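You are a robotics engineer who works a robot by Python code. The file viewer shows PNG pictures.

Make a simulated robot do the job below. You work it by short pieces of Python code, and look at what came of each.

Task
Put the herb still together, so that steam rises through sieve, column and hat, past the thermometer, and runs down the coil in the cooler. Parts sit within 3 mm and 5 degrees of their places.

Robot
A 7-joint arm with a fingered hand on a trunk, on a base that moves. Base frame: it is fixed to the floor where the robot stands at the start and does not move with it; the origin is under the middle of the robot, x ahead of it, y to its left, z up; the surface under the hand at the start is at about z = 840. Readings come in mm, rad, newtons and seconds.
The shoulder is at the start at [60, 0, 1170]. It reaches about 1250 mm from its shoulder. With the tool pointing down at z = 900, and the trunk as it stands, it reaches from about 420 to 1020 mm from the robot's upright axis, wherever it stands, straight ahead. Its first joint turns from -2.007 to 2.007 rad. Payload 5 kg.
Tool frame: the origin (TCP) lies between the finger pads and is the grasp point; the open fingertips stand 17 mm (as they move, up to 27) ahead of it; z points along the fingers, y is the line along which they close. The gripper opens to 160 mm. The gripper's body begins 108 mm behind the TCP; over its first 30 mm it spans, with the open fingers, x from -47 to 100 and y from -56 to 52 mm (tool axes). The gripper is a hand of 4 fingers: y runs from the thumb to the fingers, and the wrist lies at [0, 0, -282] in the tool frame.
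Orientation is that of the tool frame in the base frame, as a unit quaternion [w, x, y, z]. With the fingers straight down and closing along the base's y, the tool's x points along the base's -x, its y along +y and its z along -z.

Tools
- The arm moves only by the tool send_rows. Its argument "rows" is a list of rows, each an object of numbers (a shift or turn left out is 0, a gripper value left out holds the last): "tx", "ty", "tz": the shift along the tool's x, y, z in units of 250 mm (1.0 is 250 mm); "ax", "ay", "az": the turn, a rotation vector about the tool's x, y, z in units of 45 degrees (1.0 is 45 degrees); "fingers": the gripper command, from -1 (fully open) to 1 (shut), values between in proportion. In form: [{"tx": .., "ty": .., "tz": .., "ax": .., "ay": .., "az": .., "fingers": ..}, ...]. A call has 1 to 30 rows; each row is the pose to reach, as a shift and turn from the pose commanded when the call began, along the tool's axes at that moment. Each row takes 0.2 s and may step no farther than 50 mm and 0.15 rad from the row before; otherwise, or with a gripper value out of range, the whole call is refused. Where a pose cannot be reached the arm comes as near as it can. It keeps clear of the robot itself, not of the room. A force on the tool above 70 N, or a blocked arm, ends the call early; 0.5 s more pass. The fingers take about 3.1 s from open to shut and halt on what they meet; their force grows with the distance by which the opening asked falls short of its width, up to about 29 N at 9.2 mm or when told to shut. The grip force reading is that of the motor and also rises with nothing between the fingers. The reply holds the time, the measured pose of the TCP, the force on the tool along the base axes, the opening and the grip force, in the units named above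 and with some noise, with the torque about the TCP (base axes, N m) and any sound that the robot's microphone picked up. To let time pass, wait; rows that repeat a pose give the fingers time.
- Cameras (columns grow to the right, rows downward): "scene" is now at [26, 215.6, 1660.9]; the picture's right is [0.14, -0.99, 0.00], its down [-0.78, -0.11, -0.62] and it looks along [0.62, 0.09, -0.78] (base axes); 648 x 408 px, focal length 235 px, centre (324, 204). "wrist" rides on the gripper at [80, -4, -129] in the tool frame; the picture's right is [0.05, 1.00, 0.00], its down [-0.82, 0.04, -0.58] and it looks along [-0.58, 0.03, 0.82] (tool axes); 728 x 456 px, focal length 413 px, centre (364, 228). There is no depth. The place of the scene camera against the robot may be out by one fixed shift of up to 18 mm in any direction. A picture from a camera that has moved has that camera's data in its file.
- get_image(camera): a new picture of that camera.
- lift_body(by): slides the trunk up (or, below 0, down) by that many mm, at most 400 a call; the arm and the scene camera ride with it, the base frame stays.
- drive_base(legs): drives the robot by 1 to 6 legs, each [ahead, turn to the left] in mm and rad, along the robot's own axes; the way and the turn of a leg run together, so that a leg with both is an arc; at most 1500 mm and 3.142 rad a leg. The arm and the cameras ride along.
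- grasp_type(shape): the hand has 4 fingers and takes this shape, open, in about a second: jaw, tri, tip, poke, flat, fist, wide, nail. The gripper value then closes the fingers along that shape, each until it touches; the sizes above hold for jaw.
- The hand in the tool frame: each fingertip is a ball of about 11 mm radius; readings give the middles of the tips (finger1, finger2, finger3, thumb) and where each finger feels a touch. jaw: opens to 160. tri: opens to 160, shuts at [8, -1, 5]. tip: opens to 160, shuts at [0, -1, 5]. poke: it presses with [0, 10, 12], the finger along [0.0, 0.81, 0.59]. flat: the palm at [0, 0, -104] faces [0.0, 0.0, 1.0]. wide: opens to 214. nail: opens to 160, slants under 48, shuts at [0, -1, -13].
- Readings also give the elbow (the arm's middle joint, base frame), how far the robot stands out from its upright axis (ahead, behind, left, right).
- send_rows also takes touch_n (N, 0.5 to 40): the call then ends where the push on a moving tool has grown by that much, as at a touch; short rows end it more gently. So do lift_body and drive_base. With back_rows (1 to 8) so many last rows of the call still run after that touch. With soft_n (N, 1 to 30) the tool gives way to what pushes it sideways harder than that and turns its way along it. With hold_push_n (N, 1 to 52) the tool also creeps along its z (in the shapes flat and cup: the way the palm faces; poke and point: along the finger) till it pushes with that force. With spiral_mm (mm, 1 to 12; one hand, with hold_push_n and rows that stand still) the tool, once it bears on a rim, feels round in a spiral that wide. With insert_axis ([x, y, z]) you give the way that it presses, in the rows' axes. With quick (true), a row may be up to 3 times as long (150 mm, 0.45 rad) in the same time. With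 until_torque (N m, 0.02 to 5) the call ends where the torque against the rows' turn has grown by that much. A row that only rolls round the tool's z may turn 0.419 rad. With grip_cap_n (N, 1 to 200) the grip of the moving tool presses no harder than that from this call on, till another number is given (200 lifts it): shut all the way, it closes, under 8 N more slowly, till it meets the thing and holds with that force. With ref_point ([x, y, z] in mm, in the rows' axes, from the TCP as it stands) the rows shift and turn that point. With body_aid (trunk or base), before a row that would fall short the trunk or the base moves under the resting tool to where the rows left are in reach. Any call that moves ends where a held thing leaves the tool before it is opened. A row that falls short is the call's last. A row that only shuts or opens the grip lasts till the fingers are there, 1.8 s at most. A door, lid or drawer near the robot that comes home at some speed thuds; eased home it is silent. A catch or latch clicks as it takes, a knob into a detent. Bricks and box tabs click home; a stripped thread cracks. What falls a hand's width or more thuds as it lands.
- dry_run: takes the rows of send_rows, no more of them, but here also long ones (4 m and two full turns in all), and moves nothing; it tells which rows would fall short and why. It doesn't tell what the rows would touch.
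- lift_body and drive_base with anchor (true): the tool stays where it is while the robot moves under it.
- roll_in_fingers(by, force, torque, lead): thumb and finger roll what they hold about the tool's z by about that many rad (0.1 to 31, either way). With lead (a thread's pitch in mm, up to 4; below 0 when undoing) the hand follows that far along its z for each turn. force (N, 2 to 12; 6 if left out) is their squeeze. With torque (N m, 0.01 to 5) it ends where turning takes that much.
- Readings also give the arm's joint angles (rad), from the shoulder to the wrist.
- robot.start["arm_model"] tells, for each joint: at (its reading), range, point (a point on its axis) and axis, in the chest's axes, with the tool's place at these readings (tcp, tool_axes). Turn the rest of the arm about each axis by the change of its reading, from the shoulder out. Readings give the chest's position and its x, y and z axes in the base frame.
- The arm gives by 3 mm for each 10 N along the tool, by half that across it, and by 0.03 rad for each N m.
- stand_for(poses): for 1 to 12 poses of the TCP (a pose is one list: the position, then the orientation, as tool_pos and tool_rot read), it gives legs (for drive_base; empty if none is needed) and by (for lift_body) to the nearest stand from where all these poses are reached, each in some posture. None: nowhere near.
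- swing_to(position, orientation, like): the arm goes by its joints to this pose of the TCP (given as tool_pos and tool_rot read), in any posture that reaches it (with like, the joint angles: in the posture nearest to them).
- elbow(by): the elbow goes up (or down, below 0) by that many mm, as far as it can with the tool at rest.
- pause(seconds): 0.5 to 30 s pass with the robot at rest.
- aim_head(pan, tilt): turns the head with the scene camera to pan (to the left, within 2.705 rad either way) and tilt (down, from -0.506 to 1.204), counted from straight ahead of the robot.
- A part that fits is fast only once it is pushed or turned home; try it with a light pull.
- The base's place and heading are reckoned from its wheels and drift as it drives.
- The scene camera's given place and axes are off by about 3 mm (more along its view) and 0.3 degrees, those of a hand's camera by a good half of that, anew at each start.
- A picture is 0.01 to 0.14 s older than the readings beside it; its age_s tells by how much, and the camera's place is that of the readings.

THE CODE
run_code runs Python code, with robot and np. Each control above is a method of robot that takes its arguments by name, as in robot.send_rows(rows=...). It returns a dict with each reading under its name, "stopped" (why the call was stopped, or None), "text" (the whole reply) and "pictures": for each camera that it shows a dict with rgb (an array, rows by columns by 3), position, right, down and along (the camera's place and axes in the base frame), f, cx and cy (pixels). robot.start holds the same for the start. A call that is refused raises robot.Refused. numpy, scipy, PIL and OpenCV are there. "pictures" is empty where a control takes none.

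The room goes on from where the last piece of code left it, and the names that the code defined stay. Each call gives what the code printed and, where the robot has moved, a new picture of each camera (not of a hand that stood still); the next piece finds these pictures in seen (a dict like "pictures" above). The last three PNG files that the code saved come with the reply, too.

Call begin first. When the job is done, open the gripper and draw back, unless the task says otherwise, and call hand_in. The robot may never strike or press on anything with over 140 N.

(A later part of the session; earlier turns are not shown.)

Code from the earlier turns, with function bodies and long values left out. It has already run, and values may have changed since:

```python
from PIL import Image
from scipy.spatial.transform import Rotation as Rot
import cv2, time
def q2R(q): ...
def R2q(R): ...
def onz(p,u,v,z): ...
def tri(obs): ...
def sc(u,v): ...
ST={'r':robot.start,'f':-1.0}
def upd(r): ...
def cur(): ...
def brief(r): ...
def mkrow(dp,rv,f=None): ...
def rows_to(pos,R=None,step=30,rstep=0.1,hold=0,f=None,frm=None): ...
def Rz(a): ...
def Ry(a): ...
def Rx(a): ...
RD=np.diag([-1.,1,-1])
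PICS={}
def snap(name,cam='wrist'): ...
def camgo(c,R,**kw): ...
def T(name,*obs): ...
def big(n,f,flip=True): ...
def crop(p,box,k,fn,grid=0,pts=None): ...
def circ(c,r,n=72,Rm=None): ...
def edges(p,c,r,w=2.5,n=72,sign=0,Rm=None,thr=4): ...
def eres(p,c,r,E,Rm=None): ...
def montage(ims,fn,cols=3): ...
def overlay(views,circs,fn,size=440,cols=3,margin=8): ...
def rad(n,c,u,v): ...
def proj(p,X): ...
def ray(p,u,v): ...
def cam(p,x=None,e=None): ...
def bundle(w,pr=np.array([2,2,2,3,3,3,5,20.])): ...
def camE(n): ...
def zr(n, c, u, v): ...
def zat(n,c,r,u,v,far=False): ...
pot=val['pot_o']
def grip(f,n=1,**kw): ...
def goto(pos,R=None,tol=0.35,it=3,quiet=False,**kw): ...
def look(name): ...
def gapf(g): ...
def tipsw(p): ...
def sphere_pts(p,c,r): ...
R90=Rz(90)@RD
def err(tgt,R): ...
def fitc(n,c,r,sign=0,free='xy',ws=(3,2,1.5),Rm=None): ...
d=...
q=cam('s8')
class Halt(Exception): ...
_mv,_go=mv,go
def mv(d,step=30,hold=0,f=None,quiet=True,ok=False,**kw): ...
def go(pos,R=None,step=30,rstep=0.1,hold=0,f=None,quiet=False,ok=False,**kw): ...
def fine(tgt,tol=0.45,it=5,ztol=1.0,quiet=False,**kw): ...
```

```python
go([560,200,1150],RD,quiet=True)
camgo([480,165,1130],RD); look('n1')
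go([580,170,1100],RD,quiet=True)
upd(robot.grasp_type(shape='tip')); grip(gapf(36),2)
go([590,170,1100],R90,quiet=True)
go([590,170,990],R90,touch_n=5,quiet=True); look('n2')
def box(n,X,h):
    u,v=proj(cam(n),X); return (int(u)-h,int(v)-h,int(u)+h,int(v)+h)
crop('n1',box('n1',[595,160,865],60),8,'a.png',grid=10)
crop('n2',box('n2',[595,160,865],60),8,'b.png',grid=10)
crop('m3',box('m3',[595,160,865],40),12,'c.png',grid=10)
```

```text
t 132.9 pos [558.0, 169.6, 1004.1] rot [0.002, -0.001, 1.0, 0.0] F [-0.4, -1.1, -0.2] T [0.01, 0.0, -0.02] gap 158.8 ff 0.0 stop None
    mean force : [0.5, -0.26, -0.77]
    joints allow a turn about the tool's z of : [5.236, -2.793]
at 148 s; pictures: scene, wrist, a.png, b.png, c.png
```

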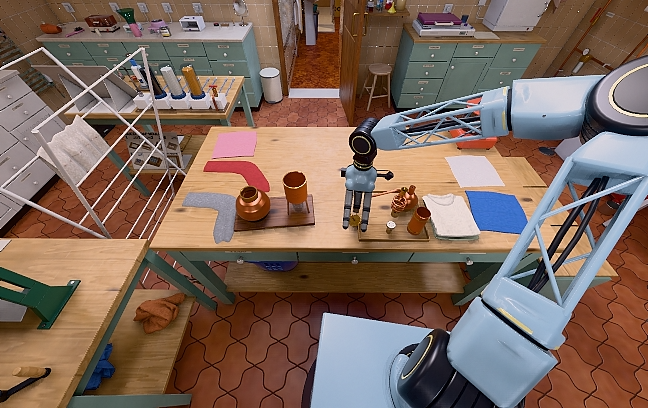

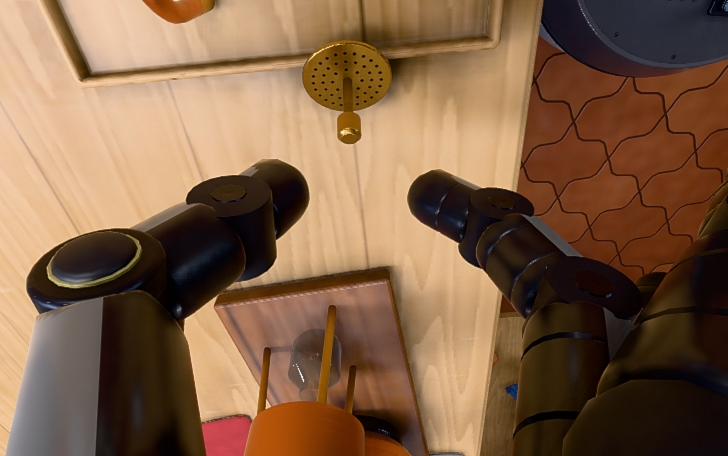

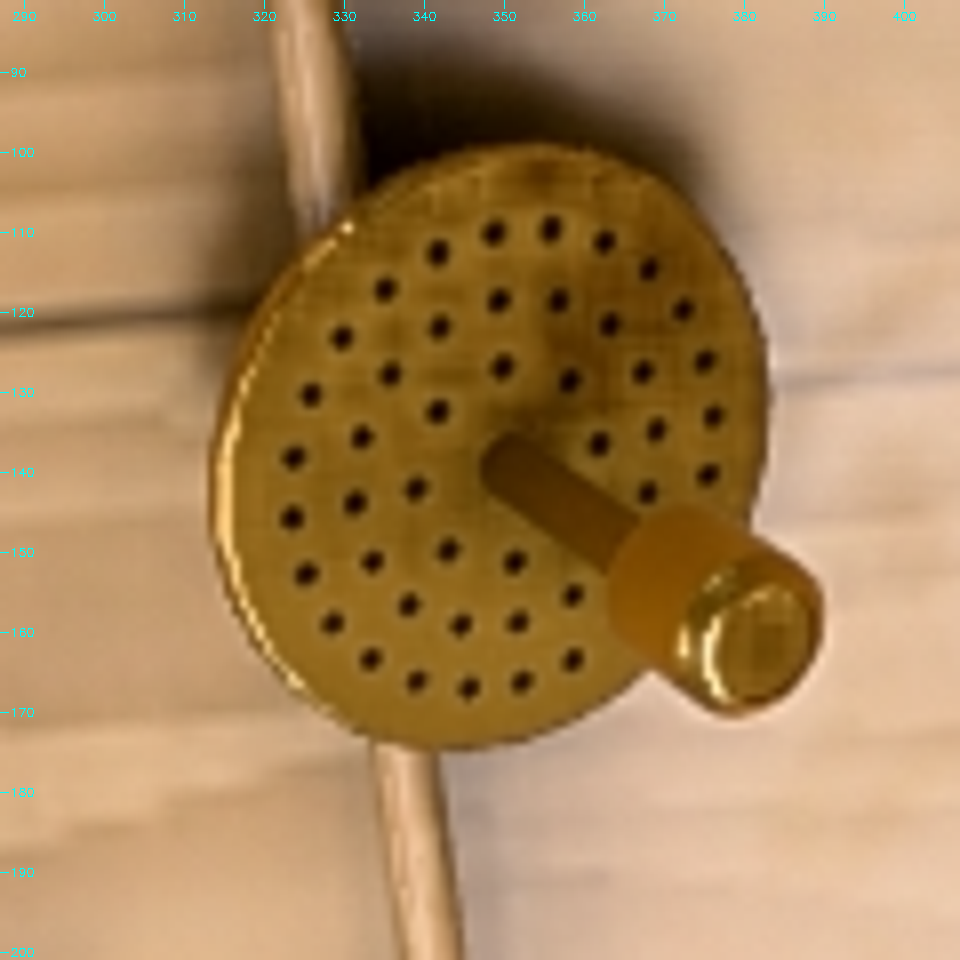

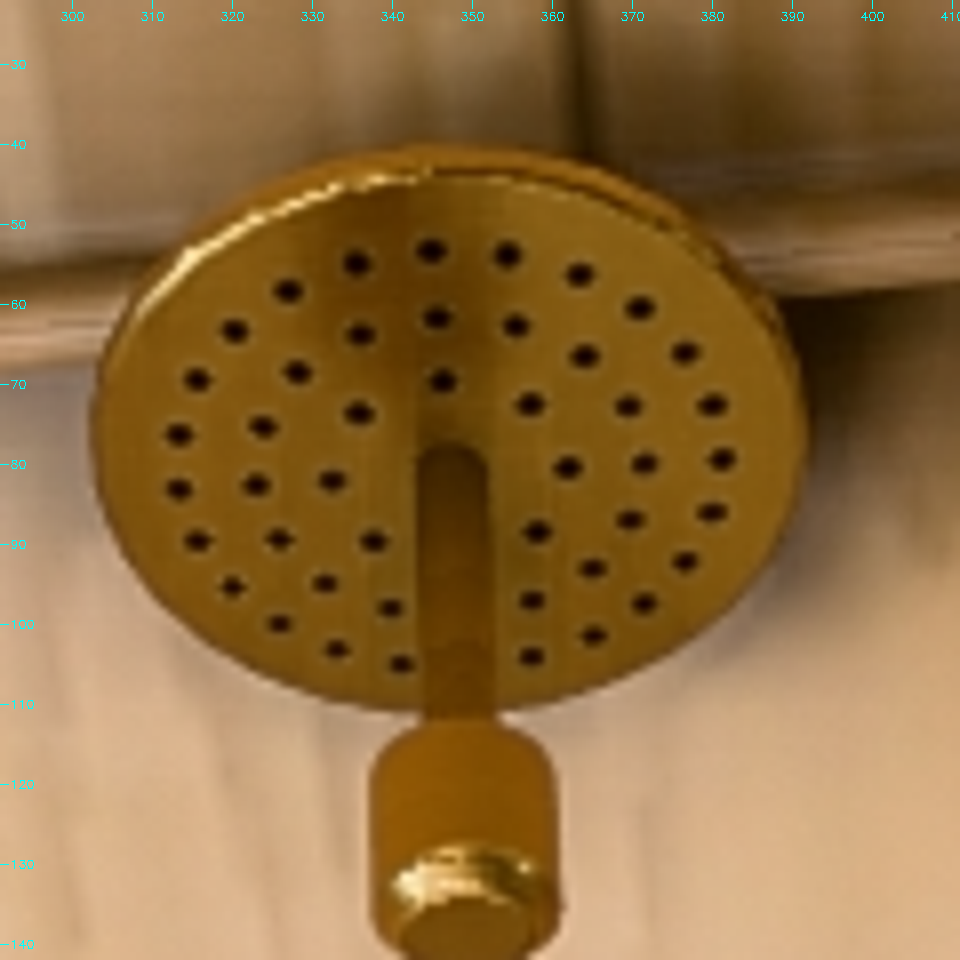

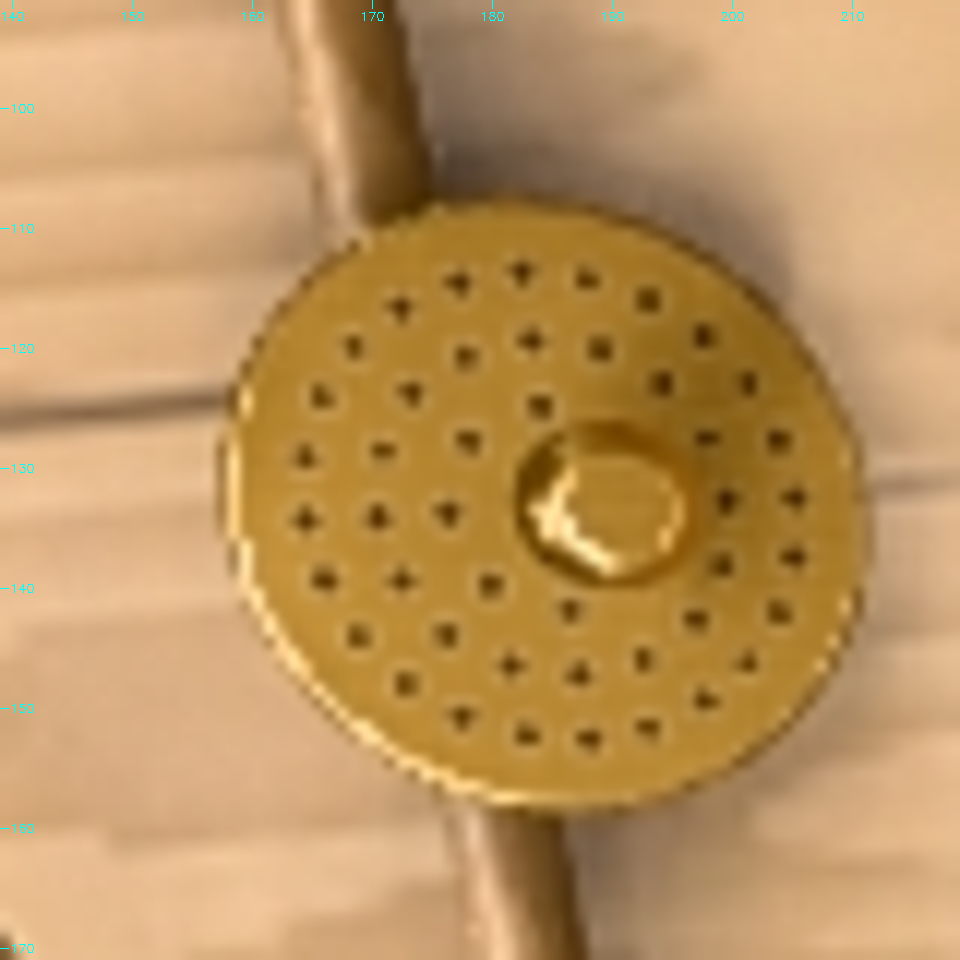

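```python
crop('n2',(325,110,375,160),12,'a.png',grid=10)
A,ra=tri([(cam('n1'),350.5,138.7),(cam('n2'),347.3,80.5),(cam('m3'),185.3,133.3)])
B,rb=tri([(cam('n1'),382.5,162),(cam('n2'),349.3,138.5),(cam('m3'),190.7,133.3)])
ax=(B-A)/np.linalg.norm(B-A)
print(A,ra,B,rb,np.linalg.norm(B-A),ax,np.degrees(np.arccos(ax[2])))
print('knob top before',tri([(cam('s3'),358.5,209.5),(cam('s2'),363.3,164),(cam('s1'),364.7,73),(camE('t5'),451.5,196.5)]))
```

```text
[597.53 162.03 854.07] [array([0.3, 0.3]), array([ 0. , -0.4]), array([-0. , -0.2])] [594.84 183.24 893.99] [array([0.4, 0.1]), array([-0.2, -0.3]), array([-0.1, -0.2])] 45.28262192191295 [-0.06  0.47  0.88] 28.165193528196642
knob top before (array([585.41,  94.7 , 891.64]), [array([0.4, 1. ]), array([0.9, 0.3]), array([-0.8, -0.6]), array([ 0. , -0.2])])
at 148 s; pictures: a.png
```

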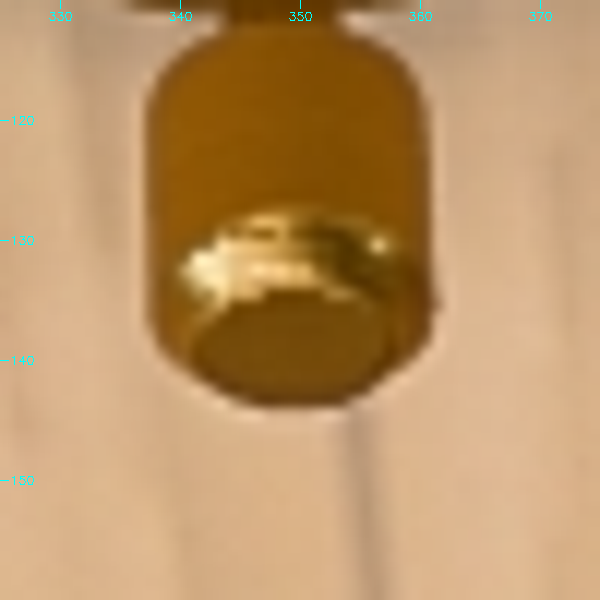

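```python
def rot_between(a,b):
    a=np.array(a,float);b=np.array(b,float);a/=np.linalg.norm(a);b/=np.linalg.norm(b)
    v=np.cross(a,b);s=np.linalg.norm(v)
    return np.eye(3) if s<1e-9 else Rot.from_rotvec(v/s*np.arctan2(s,a@b)).as_matrix()
Rt=rot_between([0,0,1],ax)@R90
K=B-7.5*ax
G=K-Rt@np.array([0,-0.5,4.7])
go([595,185,960],Rt,step=10,rstep=0.05,touch_n=5,quiet=True)
go(G+35*ax,Rt,step=10,touch_n=4,quiet=True); fine(G+35*ax)
look('n3')
mv(G-cur()[0],step=7,touch_n=3); fine(G,ztol=0.5)
look('n4')
q=cam('n4');Rm=rot_between([0,0,1],ax)
crop('n4',(270,80,460,260),5,'a.png',grid=20,pts=np.concatenate([proj(q,circ(B,5.2,24,Rm)),proj(q,circ(A,27.3,48,Rm))]))
```

```text
t 155.2 pos [593.0, 197.3, 922.4] rot [0.151, 0.687, -0.684, 0.193] F [-0.2, -0.8, 0.3] T [-0.03, 0.01, 0.0] gap 36.0 ff 0.1 stop None
    joints allow a turn about the tool's z of : [6.283, -1.396]
t 159.5 pos [594.7, 182.1, 891.2] rot [0.15, 0.686, -0.686, 0.193] F [0.1, -0.4, -0.4] T [0.03, -0.01, 0.0] gap 36.0 ff 0.0 stop None
    joints allow a turn about the tool's z of : [6.283, -1.396]
at 160 s; pictures: scene, wrist, a.png
```

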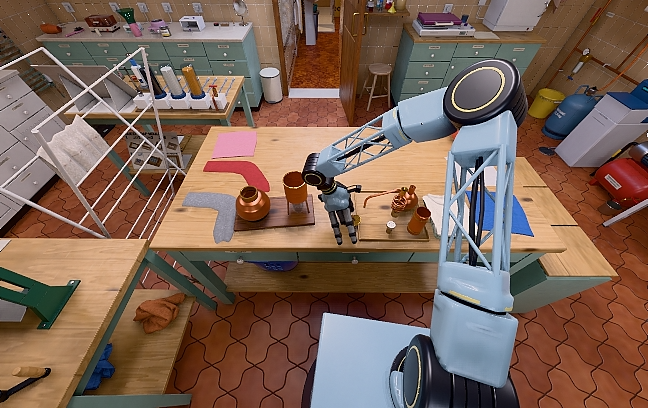

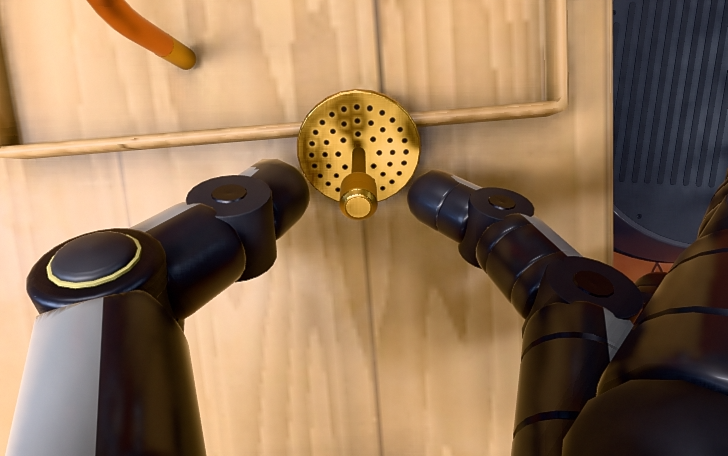

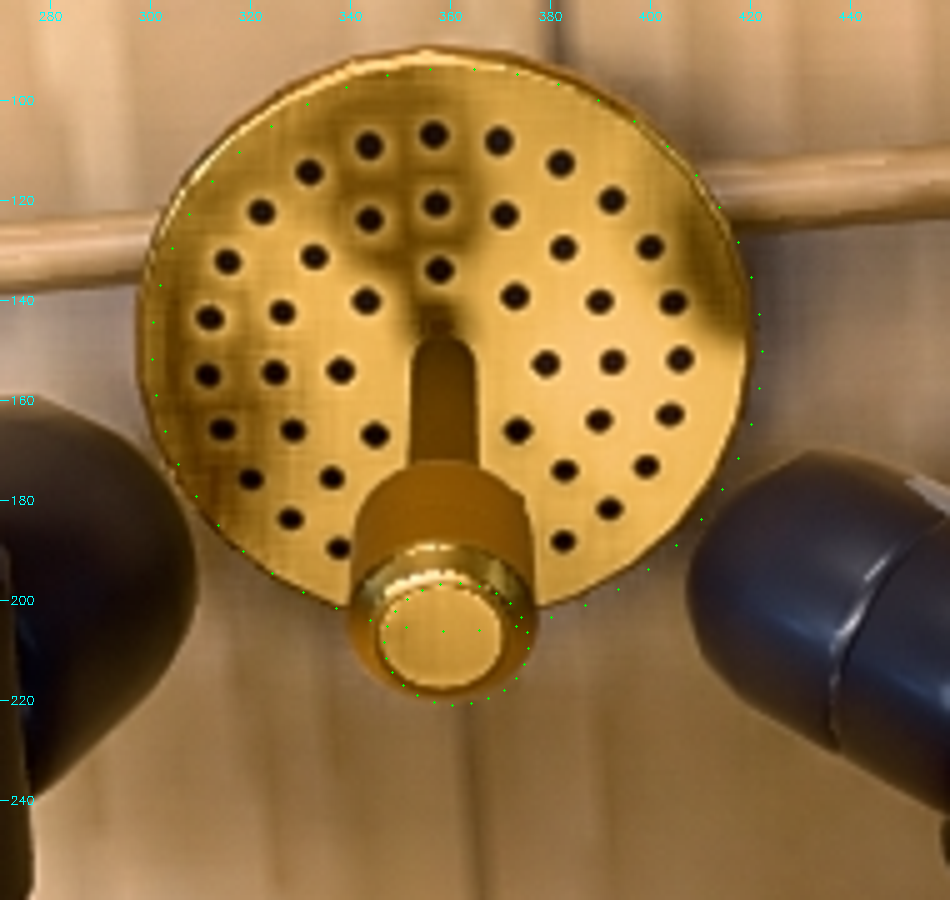

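```python
fine(G+Rt@np.array([0.6,-0.3,0]),tol=0.35,ztol=0.5)
grip(gapf(20),2)
r=grip(1,3,grip_cap_n=6); brief(r); print(r['fingertips'])
look('n5')
mv([0,4,25],step=5); look('n6'); brief(ST['r'])
go([595,178,925],R90,step=5,rstep=0.04,quiet=True); look('n7'); brief(ST['r']); print(ST['r']['fingertips'])
montage([crop(n,(280,85,440,235),3,None,grid=20) for n in('n5','n6','n7')],'a.png',cols=3)
```

```text
t 162.5 pos [593.6, 179.5, 891.8] rot [0.15, 0.687, -0.685, 0.193] F [0.0, 0.1, 0.2] T [-0.03, 0.03, 0.02] gap 36.0 ff 0.1 stop None
    joints allow a turn about the tool's z of : [6.283, -1.396]
t 165.9 pos [594.1, 180.0, 891.9] rot [0.149, 0.686, -0.686, 0.192] F [0.5, 0.1, 0.4] T [-0.01, 0.01, 0.01] gap 9.2 ff 6.2 stop None
    mean force : [0.3, 0.08, 0.31]
    touch : [None, [-1.2, 7.5, 6.6], None, [-1.6, -6.4, 4.2]]
    joints allow a turn about the tool's z of : [6.283, -1.396]
[[30.5, 104.8, -2.0], [-0.6, 15.1, 6.0], [-29.7, 105.1, -1.4], [0.5, -17.5, 5.1]]
t 168.6 pos [594.8, 185.4, 916.6] rot [0.149, 0.687, -0.685, 0.192] F [0.8, -0.1, 0.0] T [-0.01, 0.0, -0.03] gap 9.1 ff 6.2 stop None
    mean force : [-0.02, 0.32, -0.43]
    touch : [None, [-2.3, 7.5, 6.3], None, [-2.1, -6.8, 4.7]]
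t 172.1 pos [593.3, 176.2, 925.7] rot [0.001, 0.707, -0.707, 0.005] F [-0.1, -0.3, -0.7] T [-0.01, 0.0, -0.02] gap 9.1 ff 5.8 stop None
    mean force : [-0.07, 0.17, -0.7]
    touch : [None, [-2.1, 7.6, 6.1], None, [-1.4, -6.3, 3.9]]
[[30.3, 93.9, 3.9], [-0.6, 15.1, 6.0], [-29.9, 95.6, 4.1], [0.5, -17.5, 5.1]]
at 172 s; pictures: scene, wrist, a.png
```

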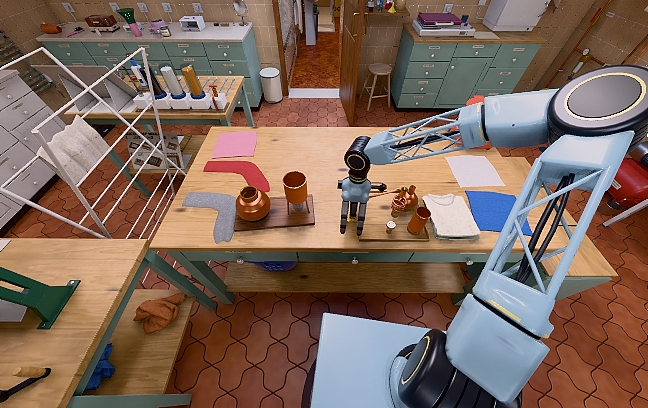

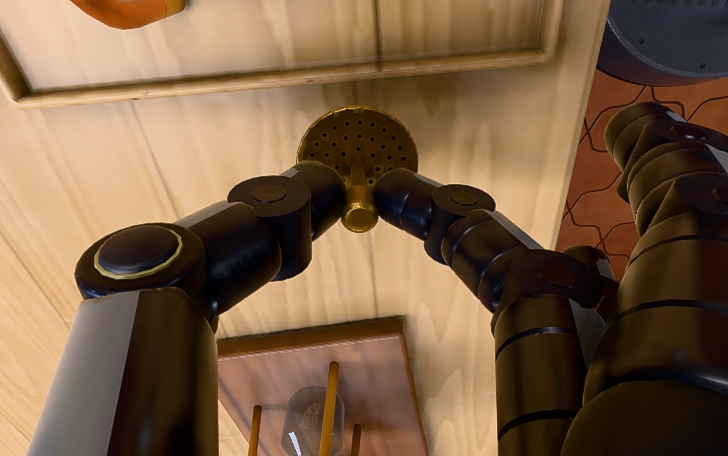

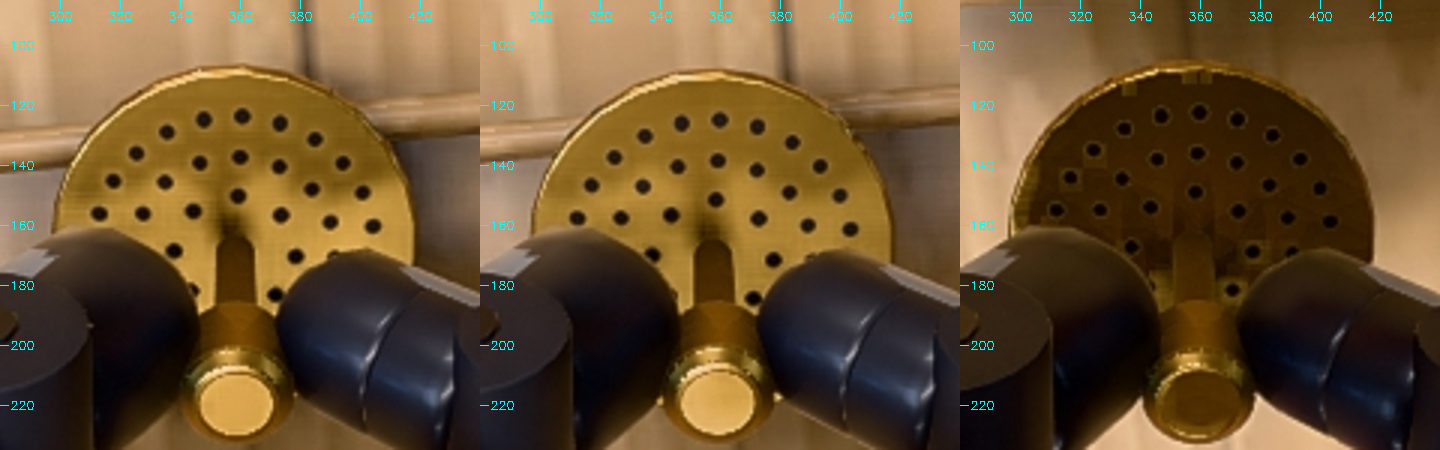

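```python
mv([0,0,-12],step=6)
mv(np.array([585,91,913])-cur()[0],step=8)
look('n8')
r=mv([0,0,-28],step=3,touch_n=2,ok=True)
look('n9'); brief(ST['r'])
montage([crop(n,(280,85,440,235),3,None,grid=20) for n in('n7','n8','n9')],'a.png',cols=3)
```

```text
t 178.6 pos [585.5, 90.7, 887.5] rot [0.001, 0.707, -0.707, 0.004] F [-0.5, 0.1, 1.7] T [0.04, 0.03, -0.01] gap 8.8 ff 6.0 stop stopped in row 10: the force on the tool changed by as much as was asked; the commanded pose now lies on the row's line, as far along as the tool got
    touch : [None, [-2.5, 6.0, 6.1], None, [-1.7, -6.9, 3.7]]
    joints allow a turn about the tool's z of : [6.283, -1.047]
    stopped in row 10 : the force on the tool changed by as much as was asked; the commanded pose now lies on the row's line, as far along as the tool got
t 179.2 pos [585.5, 90.7, 887.5] rot [0.001, 0.707, -0.707, 0.004] F [0.2, 0.7, 0.8] T [-0.06, 0.02, 0.02] gap 8.8 ff 6.0 stop None
    mean force : [-0.12, -0.22, 0.91]
    touch : [None, [-1.4, 5.9, 4.9], None, [-1.9, -6.6, 3.5]]
at 179 s; pictures: scene, wrist, a.png
```

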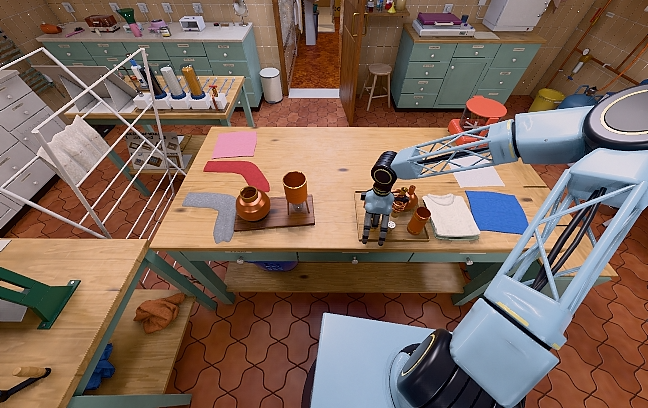

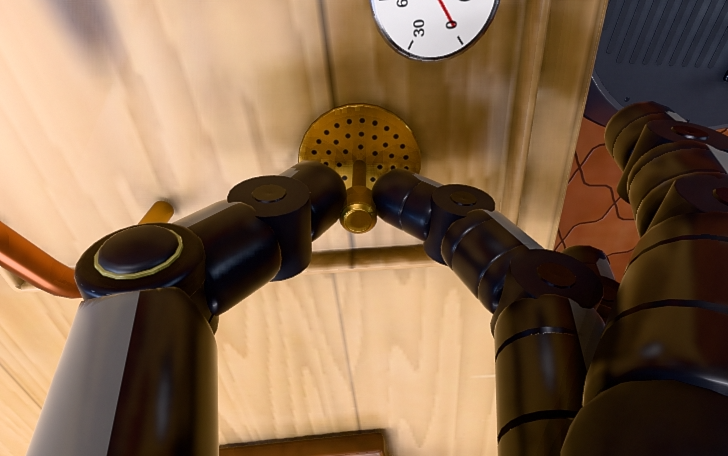

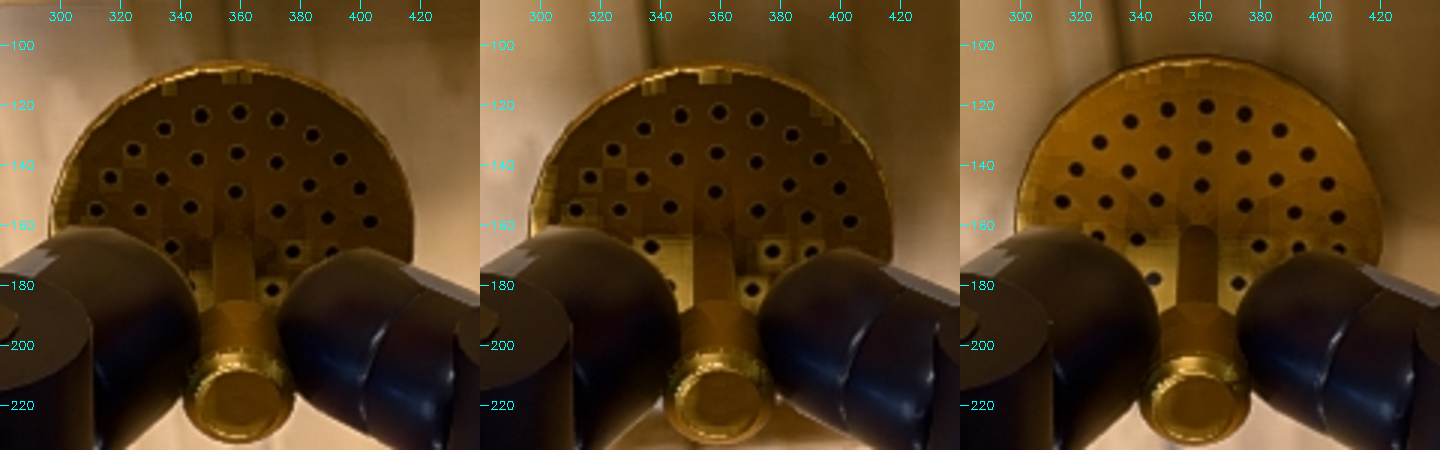

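```python
grip(gapf(36),3); look('n10')
mv([0,0,40],step=10); mv([0,0,200],step=30)
ring=(fitc('m2',onz(cam('m2'),328.5,118,988.7),33.08,sign=-1),fitc('m3',onz(cam('m3'),413.5,176,963.1),10.84,sign=-1))
print(ring)
def corners(n,pts,z): return np.array([onz(cam(n),u,v,z) for u,v in pts])
print('board top z',tri([(camE('v4'),249,34),(camE('v1'),568,18),(camE('W0'),527,30)]))
print('old',corners('v1',[(195,52),(568,18)],856),corners('v4',[(248,34),(423,50),(265,295),(381,303)],856))
print('new',corners('m2',[(99,88),(400,26),(423,173),(147,227)],856))
sock_old=corners('S1',[(160+160/5,140+277/5),(160+130/5,140+343/5),(160+340/5,140+357/5),(160+445/5,140+503/5),(160+505/5,140+473/5),(160+410/5,140+285/5)],842)
sock_new=corners('ms',[(160+145/5,140+262/5),(160+110/5,140+328/5),(160+290/5,140+350/5),(160+285/5,140+518/5),(160+350/5,140+505/5),(160+365/5,140+278/5)],842)
print(sock_old,sock_new,sock_new-sock_old)
def ortho(n,x0,x1,y0,y1,z=842,k=2):
    q=cam(n); xs=np.arange(x1,x0,-1/k); ys=np.arange(y1,y0,-1/k)
    X=np.stack(list(np.meshgrid(xs,ys,indexing='ij'))+[np.full((len(xs),len(ys)),z)],-1)
    uv=proj(q,X).astype(np.float32)-0.5
    im=cv2.remap(q['rgb'],uv[...,0],uv[...,1],cv2.INTER_CUBIC)
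    for x in range((x0//50+1)*50,x1,50): cv2.putText(im,'-'+str(x),(0,int((x1-x)*k)+4),0,0.4,(0,255,255),1)
    for y in range((y0//50+1)*50,y1,50):
        cv2.line(im,(int((y1-y)*k),0),(int((y1-y)*k),8),(0,255,255),1); cv2.putText(im,str(y),(int((y1-y)*k)-12,20),0,0.4,(0,255,255),1)
    return im
montage([ortho(n,420,800,480,920,k=1.5) for n in('v5','S1','m2','ms')],'a.png',cols=2)
```

```text
((array([576.54, 579.63, 988.7 ,  33.08]), 71, 0.1), (array([619.37, 404.13, 963.1 ,  10.84]), 72, 0.09))
board top z (array([501.1 , 507.88, 857.82]), [array([0.2, 0.2]), array([-0.1,  0.5]), array([ 0.2, -0.7])])
old [[544.8  183.47 856.  ]
 [500.28 508.7  856.  ]] [[499.31 507.5  856.  ]
 [655.9  530.53 856.  ]
 [544.57 185.52 856.  ]
 [700.77 206.39 856.  ]]
new [[559.06 325.18 856.  ]
 [480.91 642.62 856.  ]
 [632.62 680.45 856.  ]
 [711.74 362.31 856.  ]]
[[637.16 911.3  842.  ]
 [561.88 900.46 842.  ]
 [572.83 712.46 842.  ]
 [446.82 574.   842.  ]
 [480.   535.34 842.  ]
 [659.75 681.24 842.  ]] [[652.45 934.05 842.  ]
 [575.14 926.48 842.  ]
 [574.1  758.75 842.  ]
 [416.61 693.92 842.  ]
 [434.76 647.91 842.  ]
 [662.15 725.16 842.  ]] [[ 15.29  22.75   0.  ]
 [ 13.26  26.02   0.  ]
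 [  1.28  46.29   0.  ]
 [-30.21 119.93   0.  ]
 [-45.24 112.57  -0.  ]
 [  2.39  43.92   0.  ]]
at 185 s; pictures: scene, wrist, a.png
```

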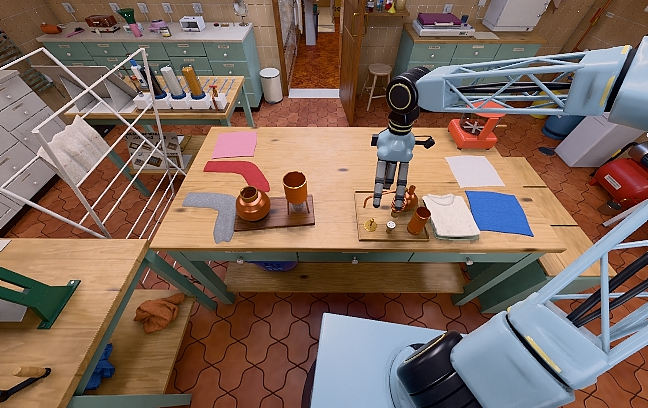

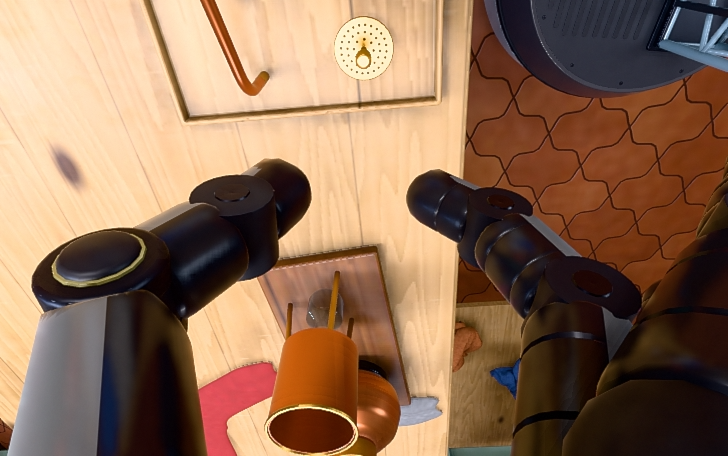

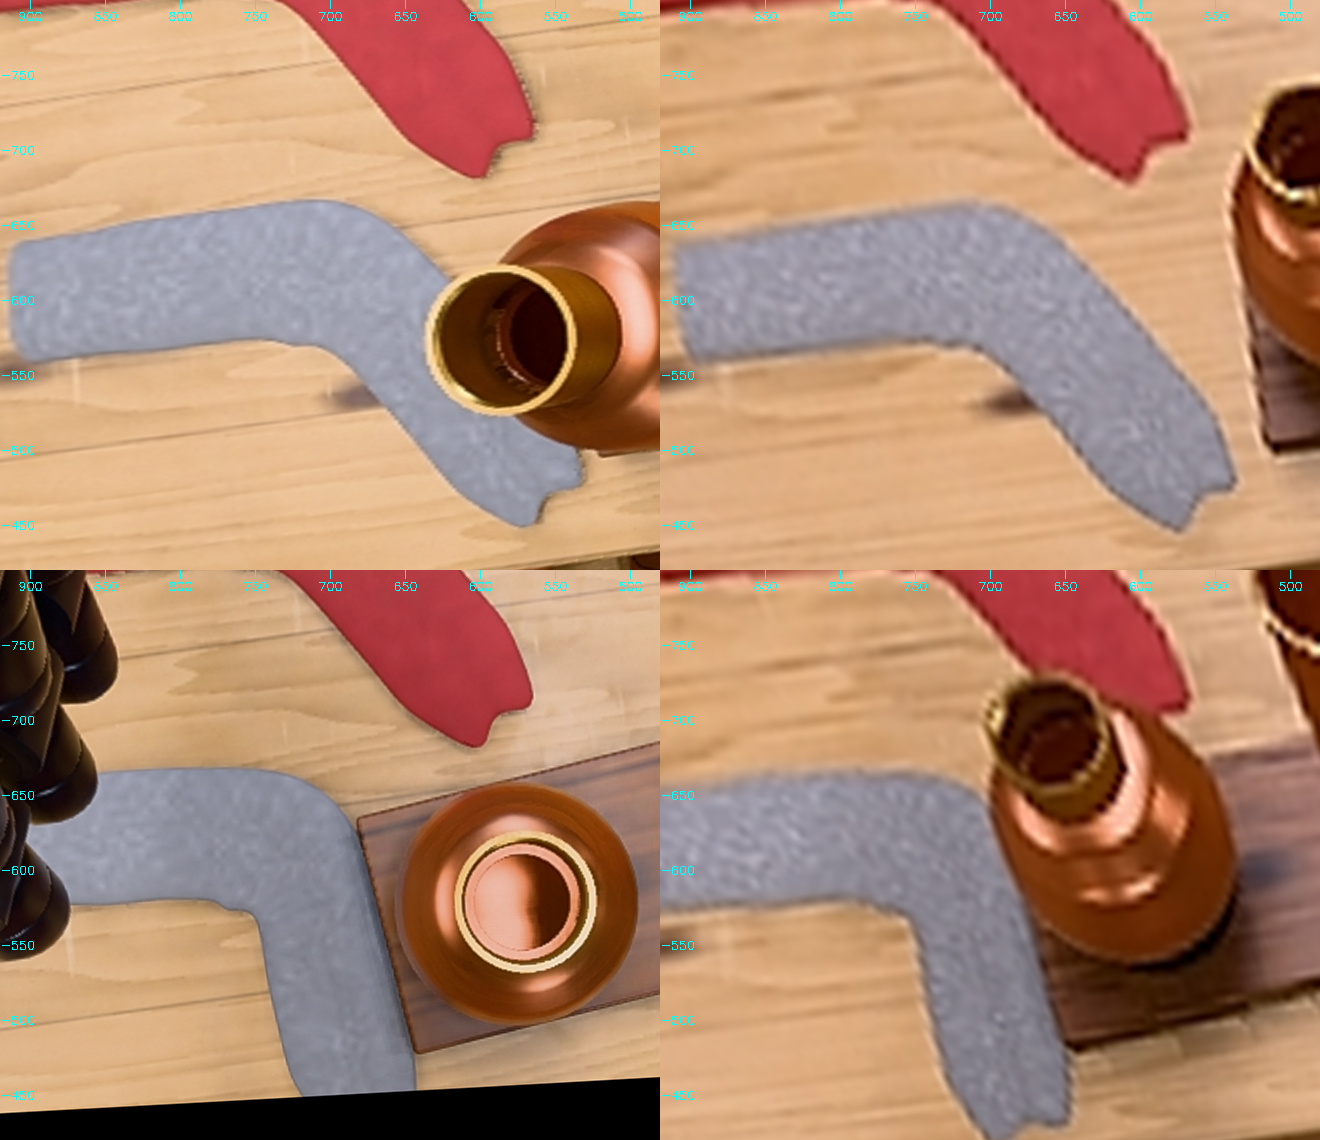

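```python
go([600,250,1150],RD,quiet=True)
upd(robot.grasp_type(shape='jaw'))
grip(gapf(130),2,grip_cap_n=25)
Rb=Rz(13.7)@RD
go([619.4,404.1,1130],Rb,quiet=True)
go([619.4,404.1,1075],Rb,step=10,touch_n=4,quiet=True); look('b0')
mv(np.array([619.4,404.1,1012])-cur()[0],step=10,touch_n=4)
fine([619.4,404.1,1012],tol=1)
grip(gapf(100),2)
r=grip(1,4); brief(r); print(r['fingertips'])
```

```text
t 199.5 pos [618.7, 403.7, 1012.5] rot [0.0, -0.121, 0.993, 0.002] F [0.3, -0.2, -0.1] T [0.03, 0.03, 0.03] gap 130.0 ff 0.1 stop None
    joints allow a turn about the tool's z of : [5.061, -2.618]
t 203.4 pos [618.8, 404.2, 1011.6] rot [0.001, -0.12, 0.993, 0.003] F [-0.5, 0.3, -1.2] T [0.0, 0.05, -0.06] gap 74.1 ff 24.8 stop None
    mean force : [-0.16, 0.02, 0.01]
    touch : [[25.9, 33.8, 6.1], [-1.5, 45.2, 5.9], [-26.4, 36.0, 5.1], [-0.4, -43.4, 3.6]]
    joints allow a turn about the tool's z of : [5.061, -2.618]
[[29.3, 40.6, 5.7], [0.6, 53.7, 5.8], [-30.5, 43.0, 5.6], [0.2, -52.5, 4.1]]
at 203 s; pictures: scene, wrist
```

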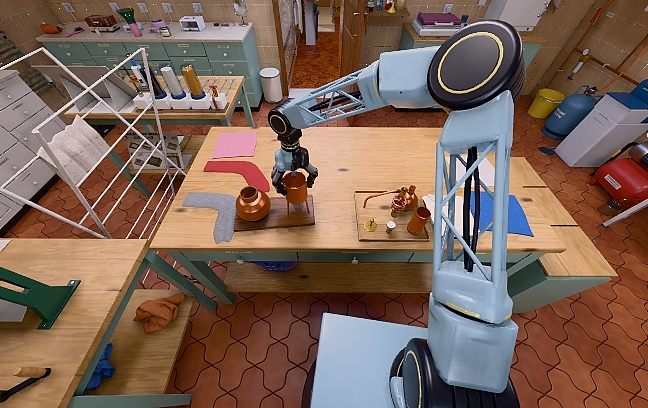

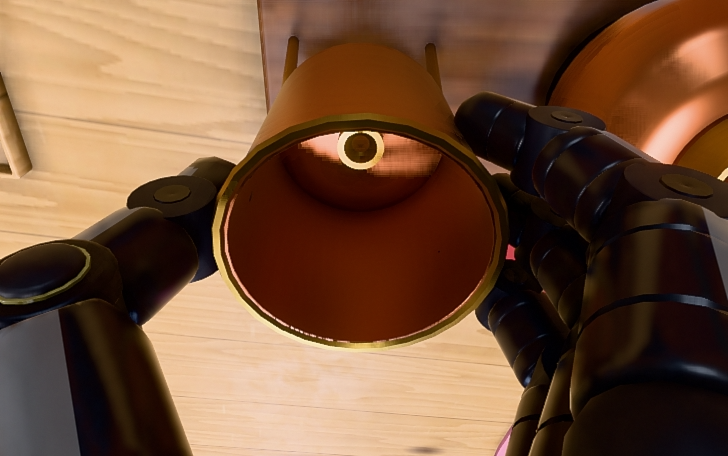

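```python
r=go([617,344,1012],Rz(11.3)@RD,step=5,touch_n=32,ok=True)
look('b1')
```

```text
t 206.5 pos [616.6, 348.7, 1012.3] rot [0.002, -0.098, 0.995, 0.003] F [-0.4, 8.9, -0.4] T [0.08, -0.03, -0.18] gap 73.0 ff 25.2 stop None
    touch : [[25.7, 35.0, 6.3], [-1.3, 46.1, 6.4], [-24.9, 39.1, 6.7], [-2.1, -41.0, 4.1]]
    joints allow a turn about the tool's z of : [5.061, -2.618]
at 207 s; pictures: scene, wrist
```

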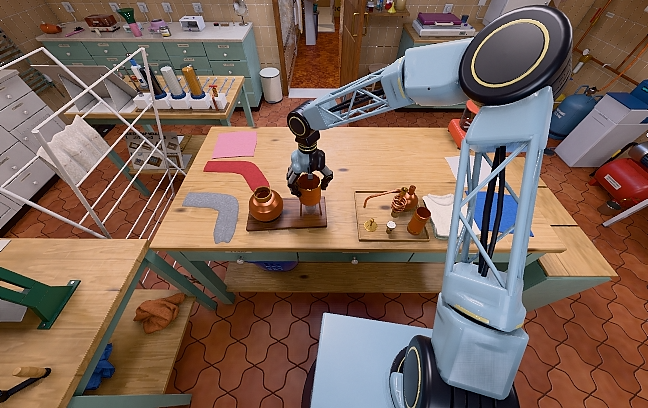

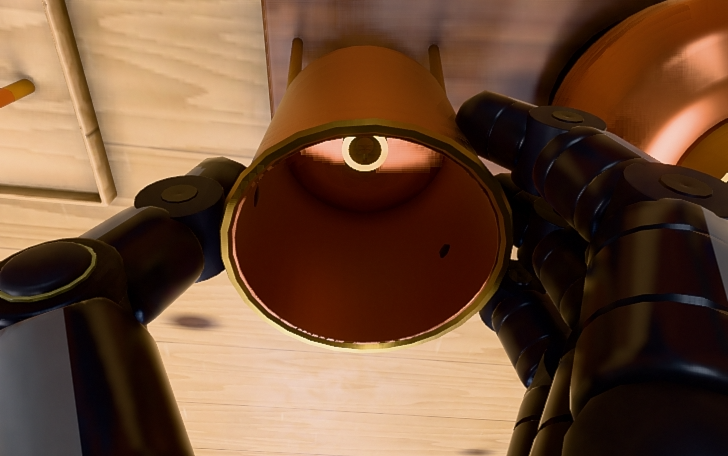

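```python
r=go([614,256,1012],Rz(7.6)@RD,step=5,touch_n=25)
r=mv([0,4,0],step=2,hold=1,quiet=False)
grip(gapf(115),4); brief(ST['r'])
mv([0,0,70],step=10,touch_n=5); mv([0,0,70],step=25)
camgo([570,400,1330],Ry(20)@RD); look('b2')
print(fitc('b2',[589,438,988.7],33.08,sign=-1,ws=(8,4,2)))
```

```text
t 211.3 pos [614.0, 256.0, 1013.4] rot [0.002, -0.07, 0.998, 0.0] F [-1.2, 10.4, 0.0] T [0.15, -0.05, -0.06] gap 72.9 ff 25.2 stop None
    touch : [[25.4, 34.9, 6.5], [-2.2, 47.2, 5.9], [-25.9, 40.7, 7.8], [-1.7, -39.9, 3.7]]
    joints allow a turn about the tool's z of : [5.236, -2.618]
t 212.0 pos [613.4, 258.2, 1013.0] rot [0.002, -0.07, 0.998, -0.001] F [-4.5, 4.2, -0.3] T [0.18, -0.04, -0.03] gap 72.9 ff 25.0 stop None
    touch : [[25.7, 34.0, 6.3], [-2.1, 46.6, 6.3], [-26.6, 39.9, 6.6], [-2.0, -41.2, 3.8]]
    joints allow a turn about the tool's z of : [5.236, -2.618]
t 215.2 pos [614.2, 258.6, 1013.7] rot [0.002, -0.07, 0.998, -0.001] F [-0.1, -0.1, -0.6] T [-0.02, 0.02, -0.02] gap 115.4 ff 0.1 stop None
    mean force : [-0.24, 0.4, 0.4]
    joints allow a turn about the tool's z of : [5.236, -2.618]
t 221.1 pos [600.3, 406.9, 1179.5] rot [-0.175, 0.001, 0.985, -0.004] F [0.7, -0.4, 0.0] T [0.02, -0.04, -0.03] gap 115.4 ff 0.0 stop None
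    mean force : [-0.19, 0.35, 0.3]
    joints allow a turn about the tool's z of : [4.014, -2.793]
(array([590.04, 437.23, 988.7 ,  33.08]), 54, 0.14)
at 222 s; pictures: scene, wrist
```

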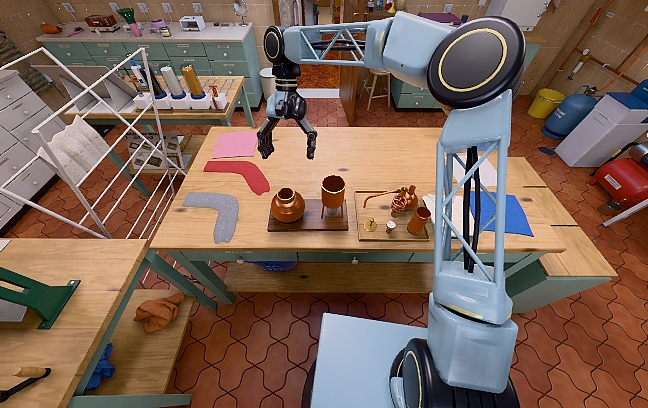

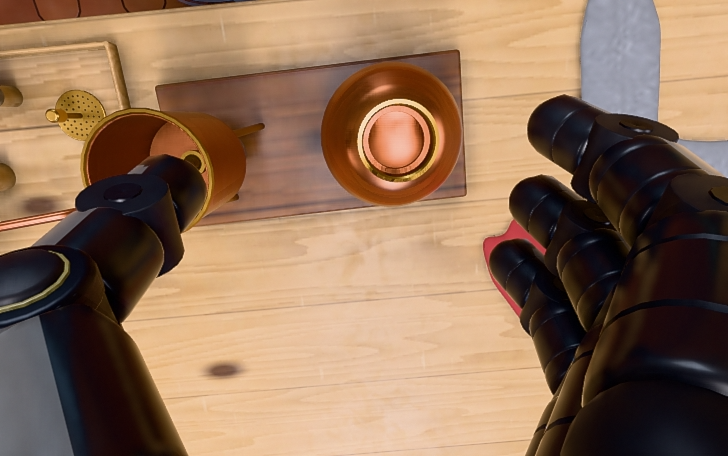

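```python
grip(0.9,3,grip_cap_n=8)
Rh=Rz(17)@RD
print(robot.dry_run(rows=rows_to([618,742,860],Rh,step=150,rstep=0.4))['text'])
go([600,650,1100],Rh,quiet=True)
go([618,742,960],Rh,quiet=True); look('k1')
go([618,742,885],Rh,step=12,touch_n=4,quiet=True)
r=mv([0,0,-30],step=3,touch_n=3,ok=True); print(r['text'])
```

```text
every row is in reach
fingertips at the last pose, as now bent (base frame): [[586.0, 746.0, 857.0], [615.0, 755.0, 857.0], [644.0, 763.0, 857.0], [624.0, 725.0, 859.0]]
t 234.8 pos [616.1, 742.1, 864.5] rot [0.002, -0.149, 0.989, 0.0] F [0.3, -0.1, 3.1] T [0.04, 0.01, 0.01] gap 8.8 ff 0.0 stop stopped in row 9: the force on the tool changed by as much as was asked; the commanded pose now lies on the row's line, as far along as the tool got
    joints allow a turn about the tool's z of : [3.84, -2.443]
    stopped in row 9 : the force on the tool changed by as much as was asked; the commanded pose now lies on the row's line, as far along as the tool got
time_s: 234.8
tool_pos: [616.1, 742.1, 864.5]
tool_rot: [0.002, -0.149, 0.989, 0.0]
ft_force: [0.3, -0.1, 3.1]
torque: [0.04, 0.01, 0.01]
finger_gap: 8.8
finger_force: 0.0
shape: jaw
fingertips: [[30.2, 13.9, 6.3], [0.4, 14.8, 5.5], [-30.1, 14.6, 5.8], [0.0, -16.1, 4.8]]
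joint angles: [-0.679, 1.342, 0.794, 0.733, -0.813, 1.278, -0.67]
elbow: [425.0, 330.7, 1249.8]
joints allow a turn about the tool's z of: [3.84, -2.443]
trunk travel left (down, up): [-522.0, 468.0]
robot x, y, heading: [0.2, -3.2, 0.003]
stands out: [672.0, 310.0, 818.0, 350.0]
chest position: [-0.5, -0.1, 1165.9]
chest axes: [[1.0, 0.0, 0.0], [0.0, 1.0, -0.0002], [0.0, 0.0002, 1.0]]
head pan, tilt: [0.14, 0.899]
stopped in row 9: the force on the tool changed by as much as was asked; the commanded pose now lies on the row's line, as far along as the tool got
at 235 s; pictures: scene, wrist
```

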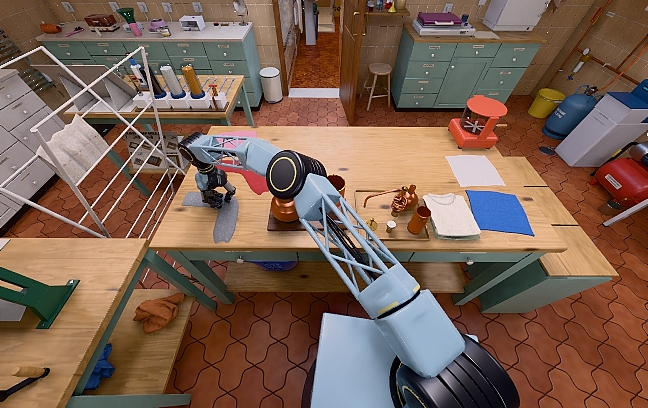

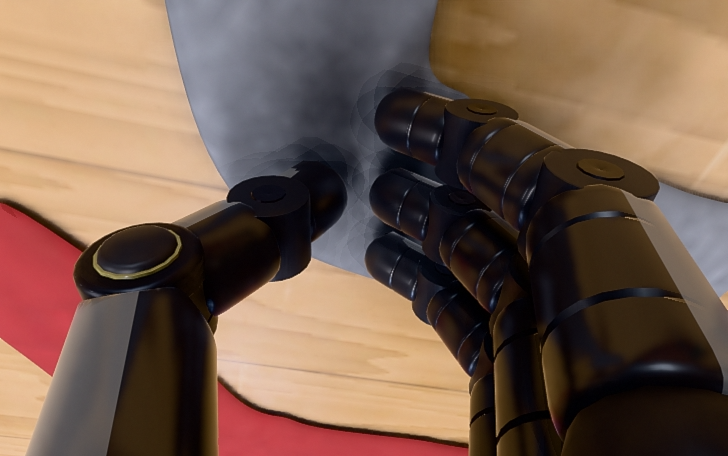

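```python
r=mv([0,-42,0],step=5,hold_push_n=3,quiet=False)
mv([0,0,30],step=8)
go([540,660,1000],Rh,quiet=True)
camgo([500,700,1250],Ry(15)@RD); look('k2')
montage([ortho(n,400,750,480,960,k=1.4) for n in('v5','k2')],'a.png',cols=2)
```

```text
t 237.0 pos [616.3, 699.5, 863.8] rot [0.002, -0.149, 0.989, 0.001] F [-1.5, 1.2, 3.4] T [0.06, 0.01, -0.01] gap 9.3 ff 0.0 stop None
    joints allow a turn about the tool's z of : [4.189, -2.443]
t 241.1 pos [544.9, 702.7, 1106.0] rot [-0.131, 0.0, 0.991, 0.001] F [0.2, 0.2, -0.5] T [0.02, 0.0, -0.02] gap 8.5 ff 0.1 stop None
    mean force : [-0.17, -0.06, 1.55]
    joints allow a turn about the tool's z of : [3.665, -2.793]
at 242 s; pictures: scene, wrist, a.png
```

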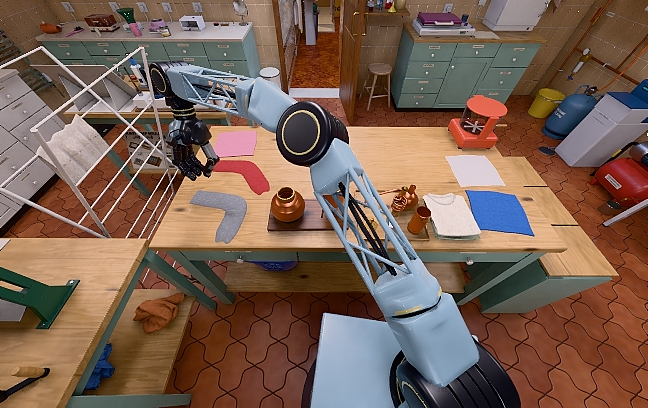

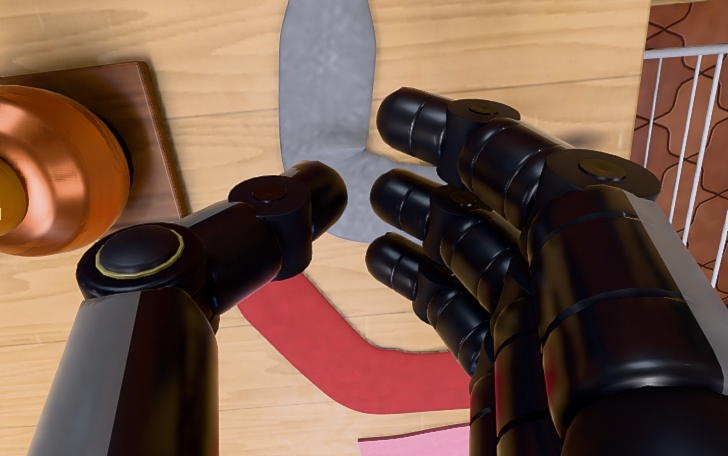

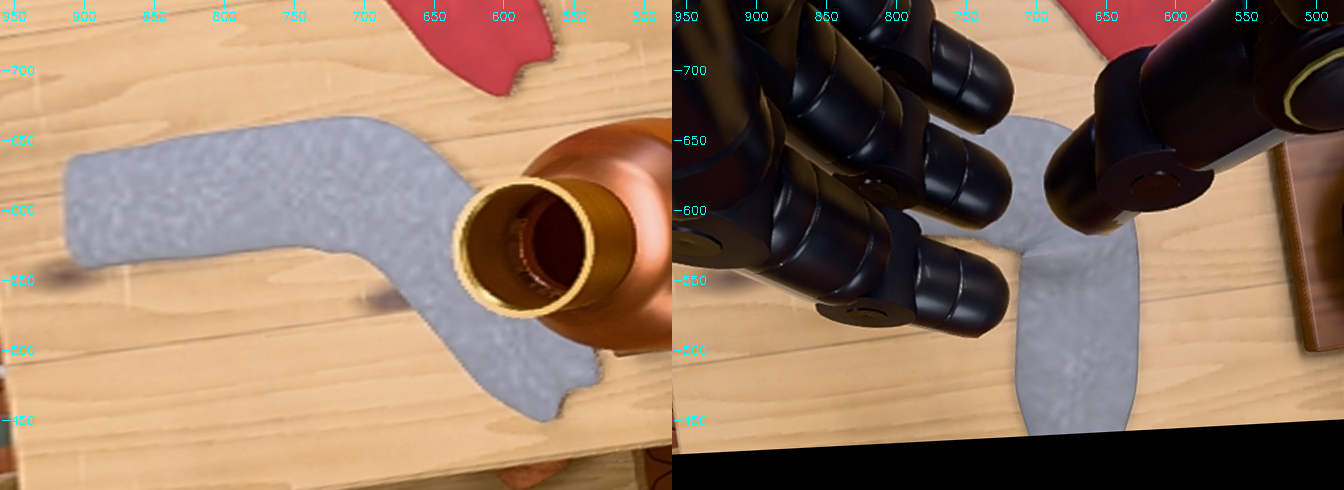

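```python
Rh=Rz(5)@RD
go([472,671,960],Rh,quiet=True)
go([472,671,882],Rh,step=12,touch_n=4,quiet=True)
r=mv([0,0,-26],step=3,touch_n=3,ok=True)
p0,R0=cur()
rows=[]
n=18
for i in range(1,n+1):
    s=i/n
    d=np.array([26*s*s+2*s,-84*s,0])
    rows.append(mkrow(R0.T@d,R0.T@np.array([0,0,np.radians(38*s)])))
r=upd(robot.send_rows(rows=rows,hold_push_n=3)); brief(r)
if r['stopped']: raise Halt()
mv([0,0,30],step=8)
go([500,600,1050],quiet=True)
go([520,620,1100],RD,quiet=True)
grip(-1,2)
camgo([540,700,1330],Ry(20)@RD); look('k3'); snap('k3s','scene')
montage([ortho(n,400,750,480,960,k=1.4) for n in('v5','k3','S1','k3s')],'a.png',cols=2)
```

```text
t 249.1 pos [473.0, 672.8, 865.4] rot [-0.003, -0.046, 0.999, 0.001] F [-0.6, -0.4, 2.6] T [-0.01, -0.02, 0.01] gap 8.6 ff 0.1 stop stopped in row 9: the force on the tool changed by as much as was asked; the commanded pose now lies on the row's line, as far along as the tool got
    joints allow a turn about the tool's z of : [4.189, -2.967]
    stopped in row 9 : the force on the tool changed by as much as was asked; the commanded pose now lies on the row's line, as far along as the tool got
t 253.1 pos [498.4, 589.4, 863.9] rot [-0.001, -0.366, 0.931, 0.002] F [-0.8, 1.0, 3.9] T [0.03, -0.04, 0.03] gap 7.5 ff 0.0 stop None
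    joints allow a turn about the tool's z of : [5.061, -2.443]
t 262.8 pos [567.8, 701.3, 1178.8] rot [-0.169, -0.002, 0.986, 0.003] F [0.0, 0.2, -0.2] T [-0.01, 0.02, 0.0] gap 159.3 ff 0.2 stop None
    out of reach, approached as far as the arm can : row 5 (row 5: joint 6 at its end (1 is at the shoulder); short by 4.0 mm and 0.017 rad)
    joints allow a turn about the tool's z of : [3.491, -2.443]
at 263 s; pictures: scene, wrist, a.png
```

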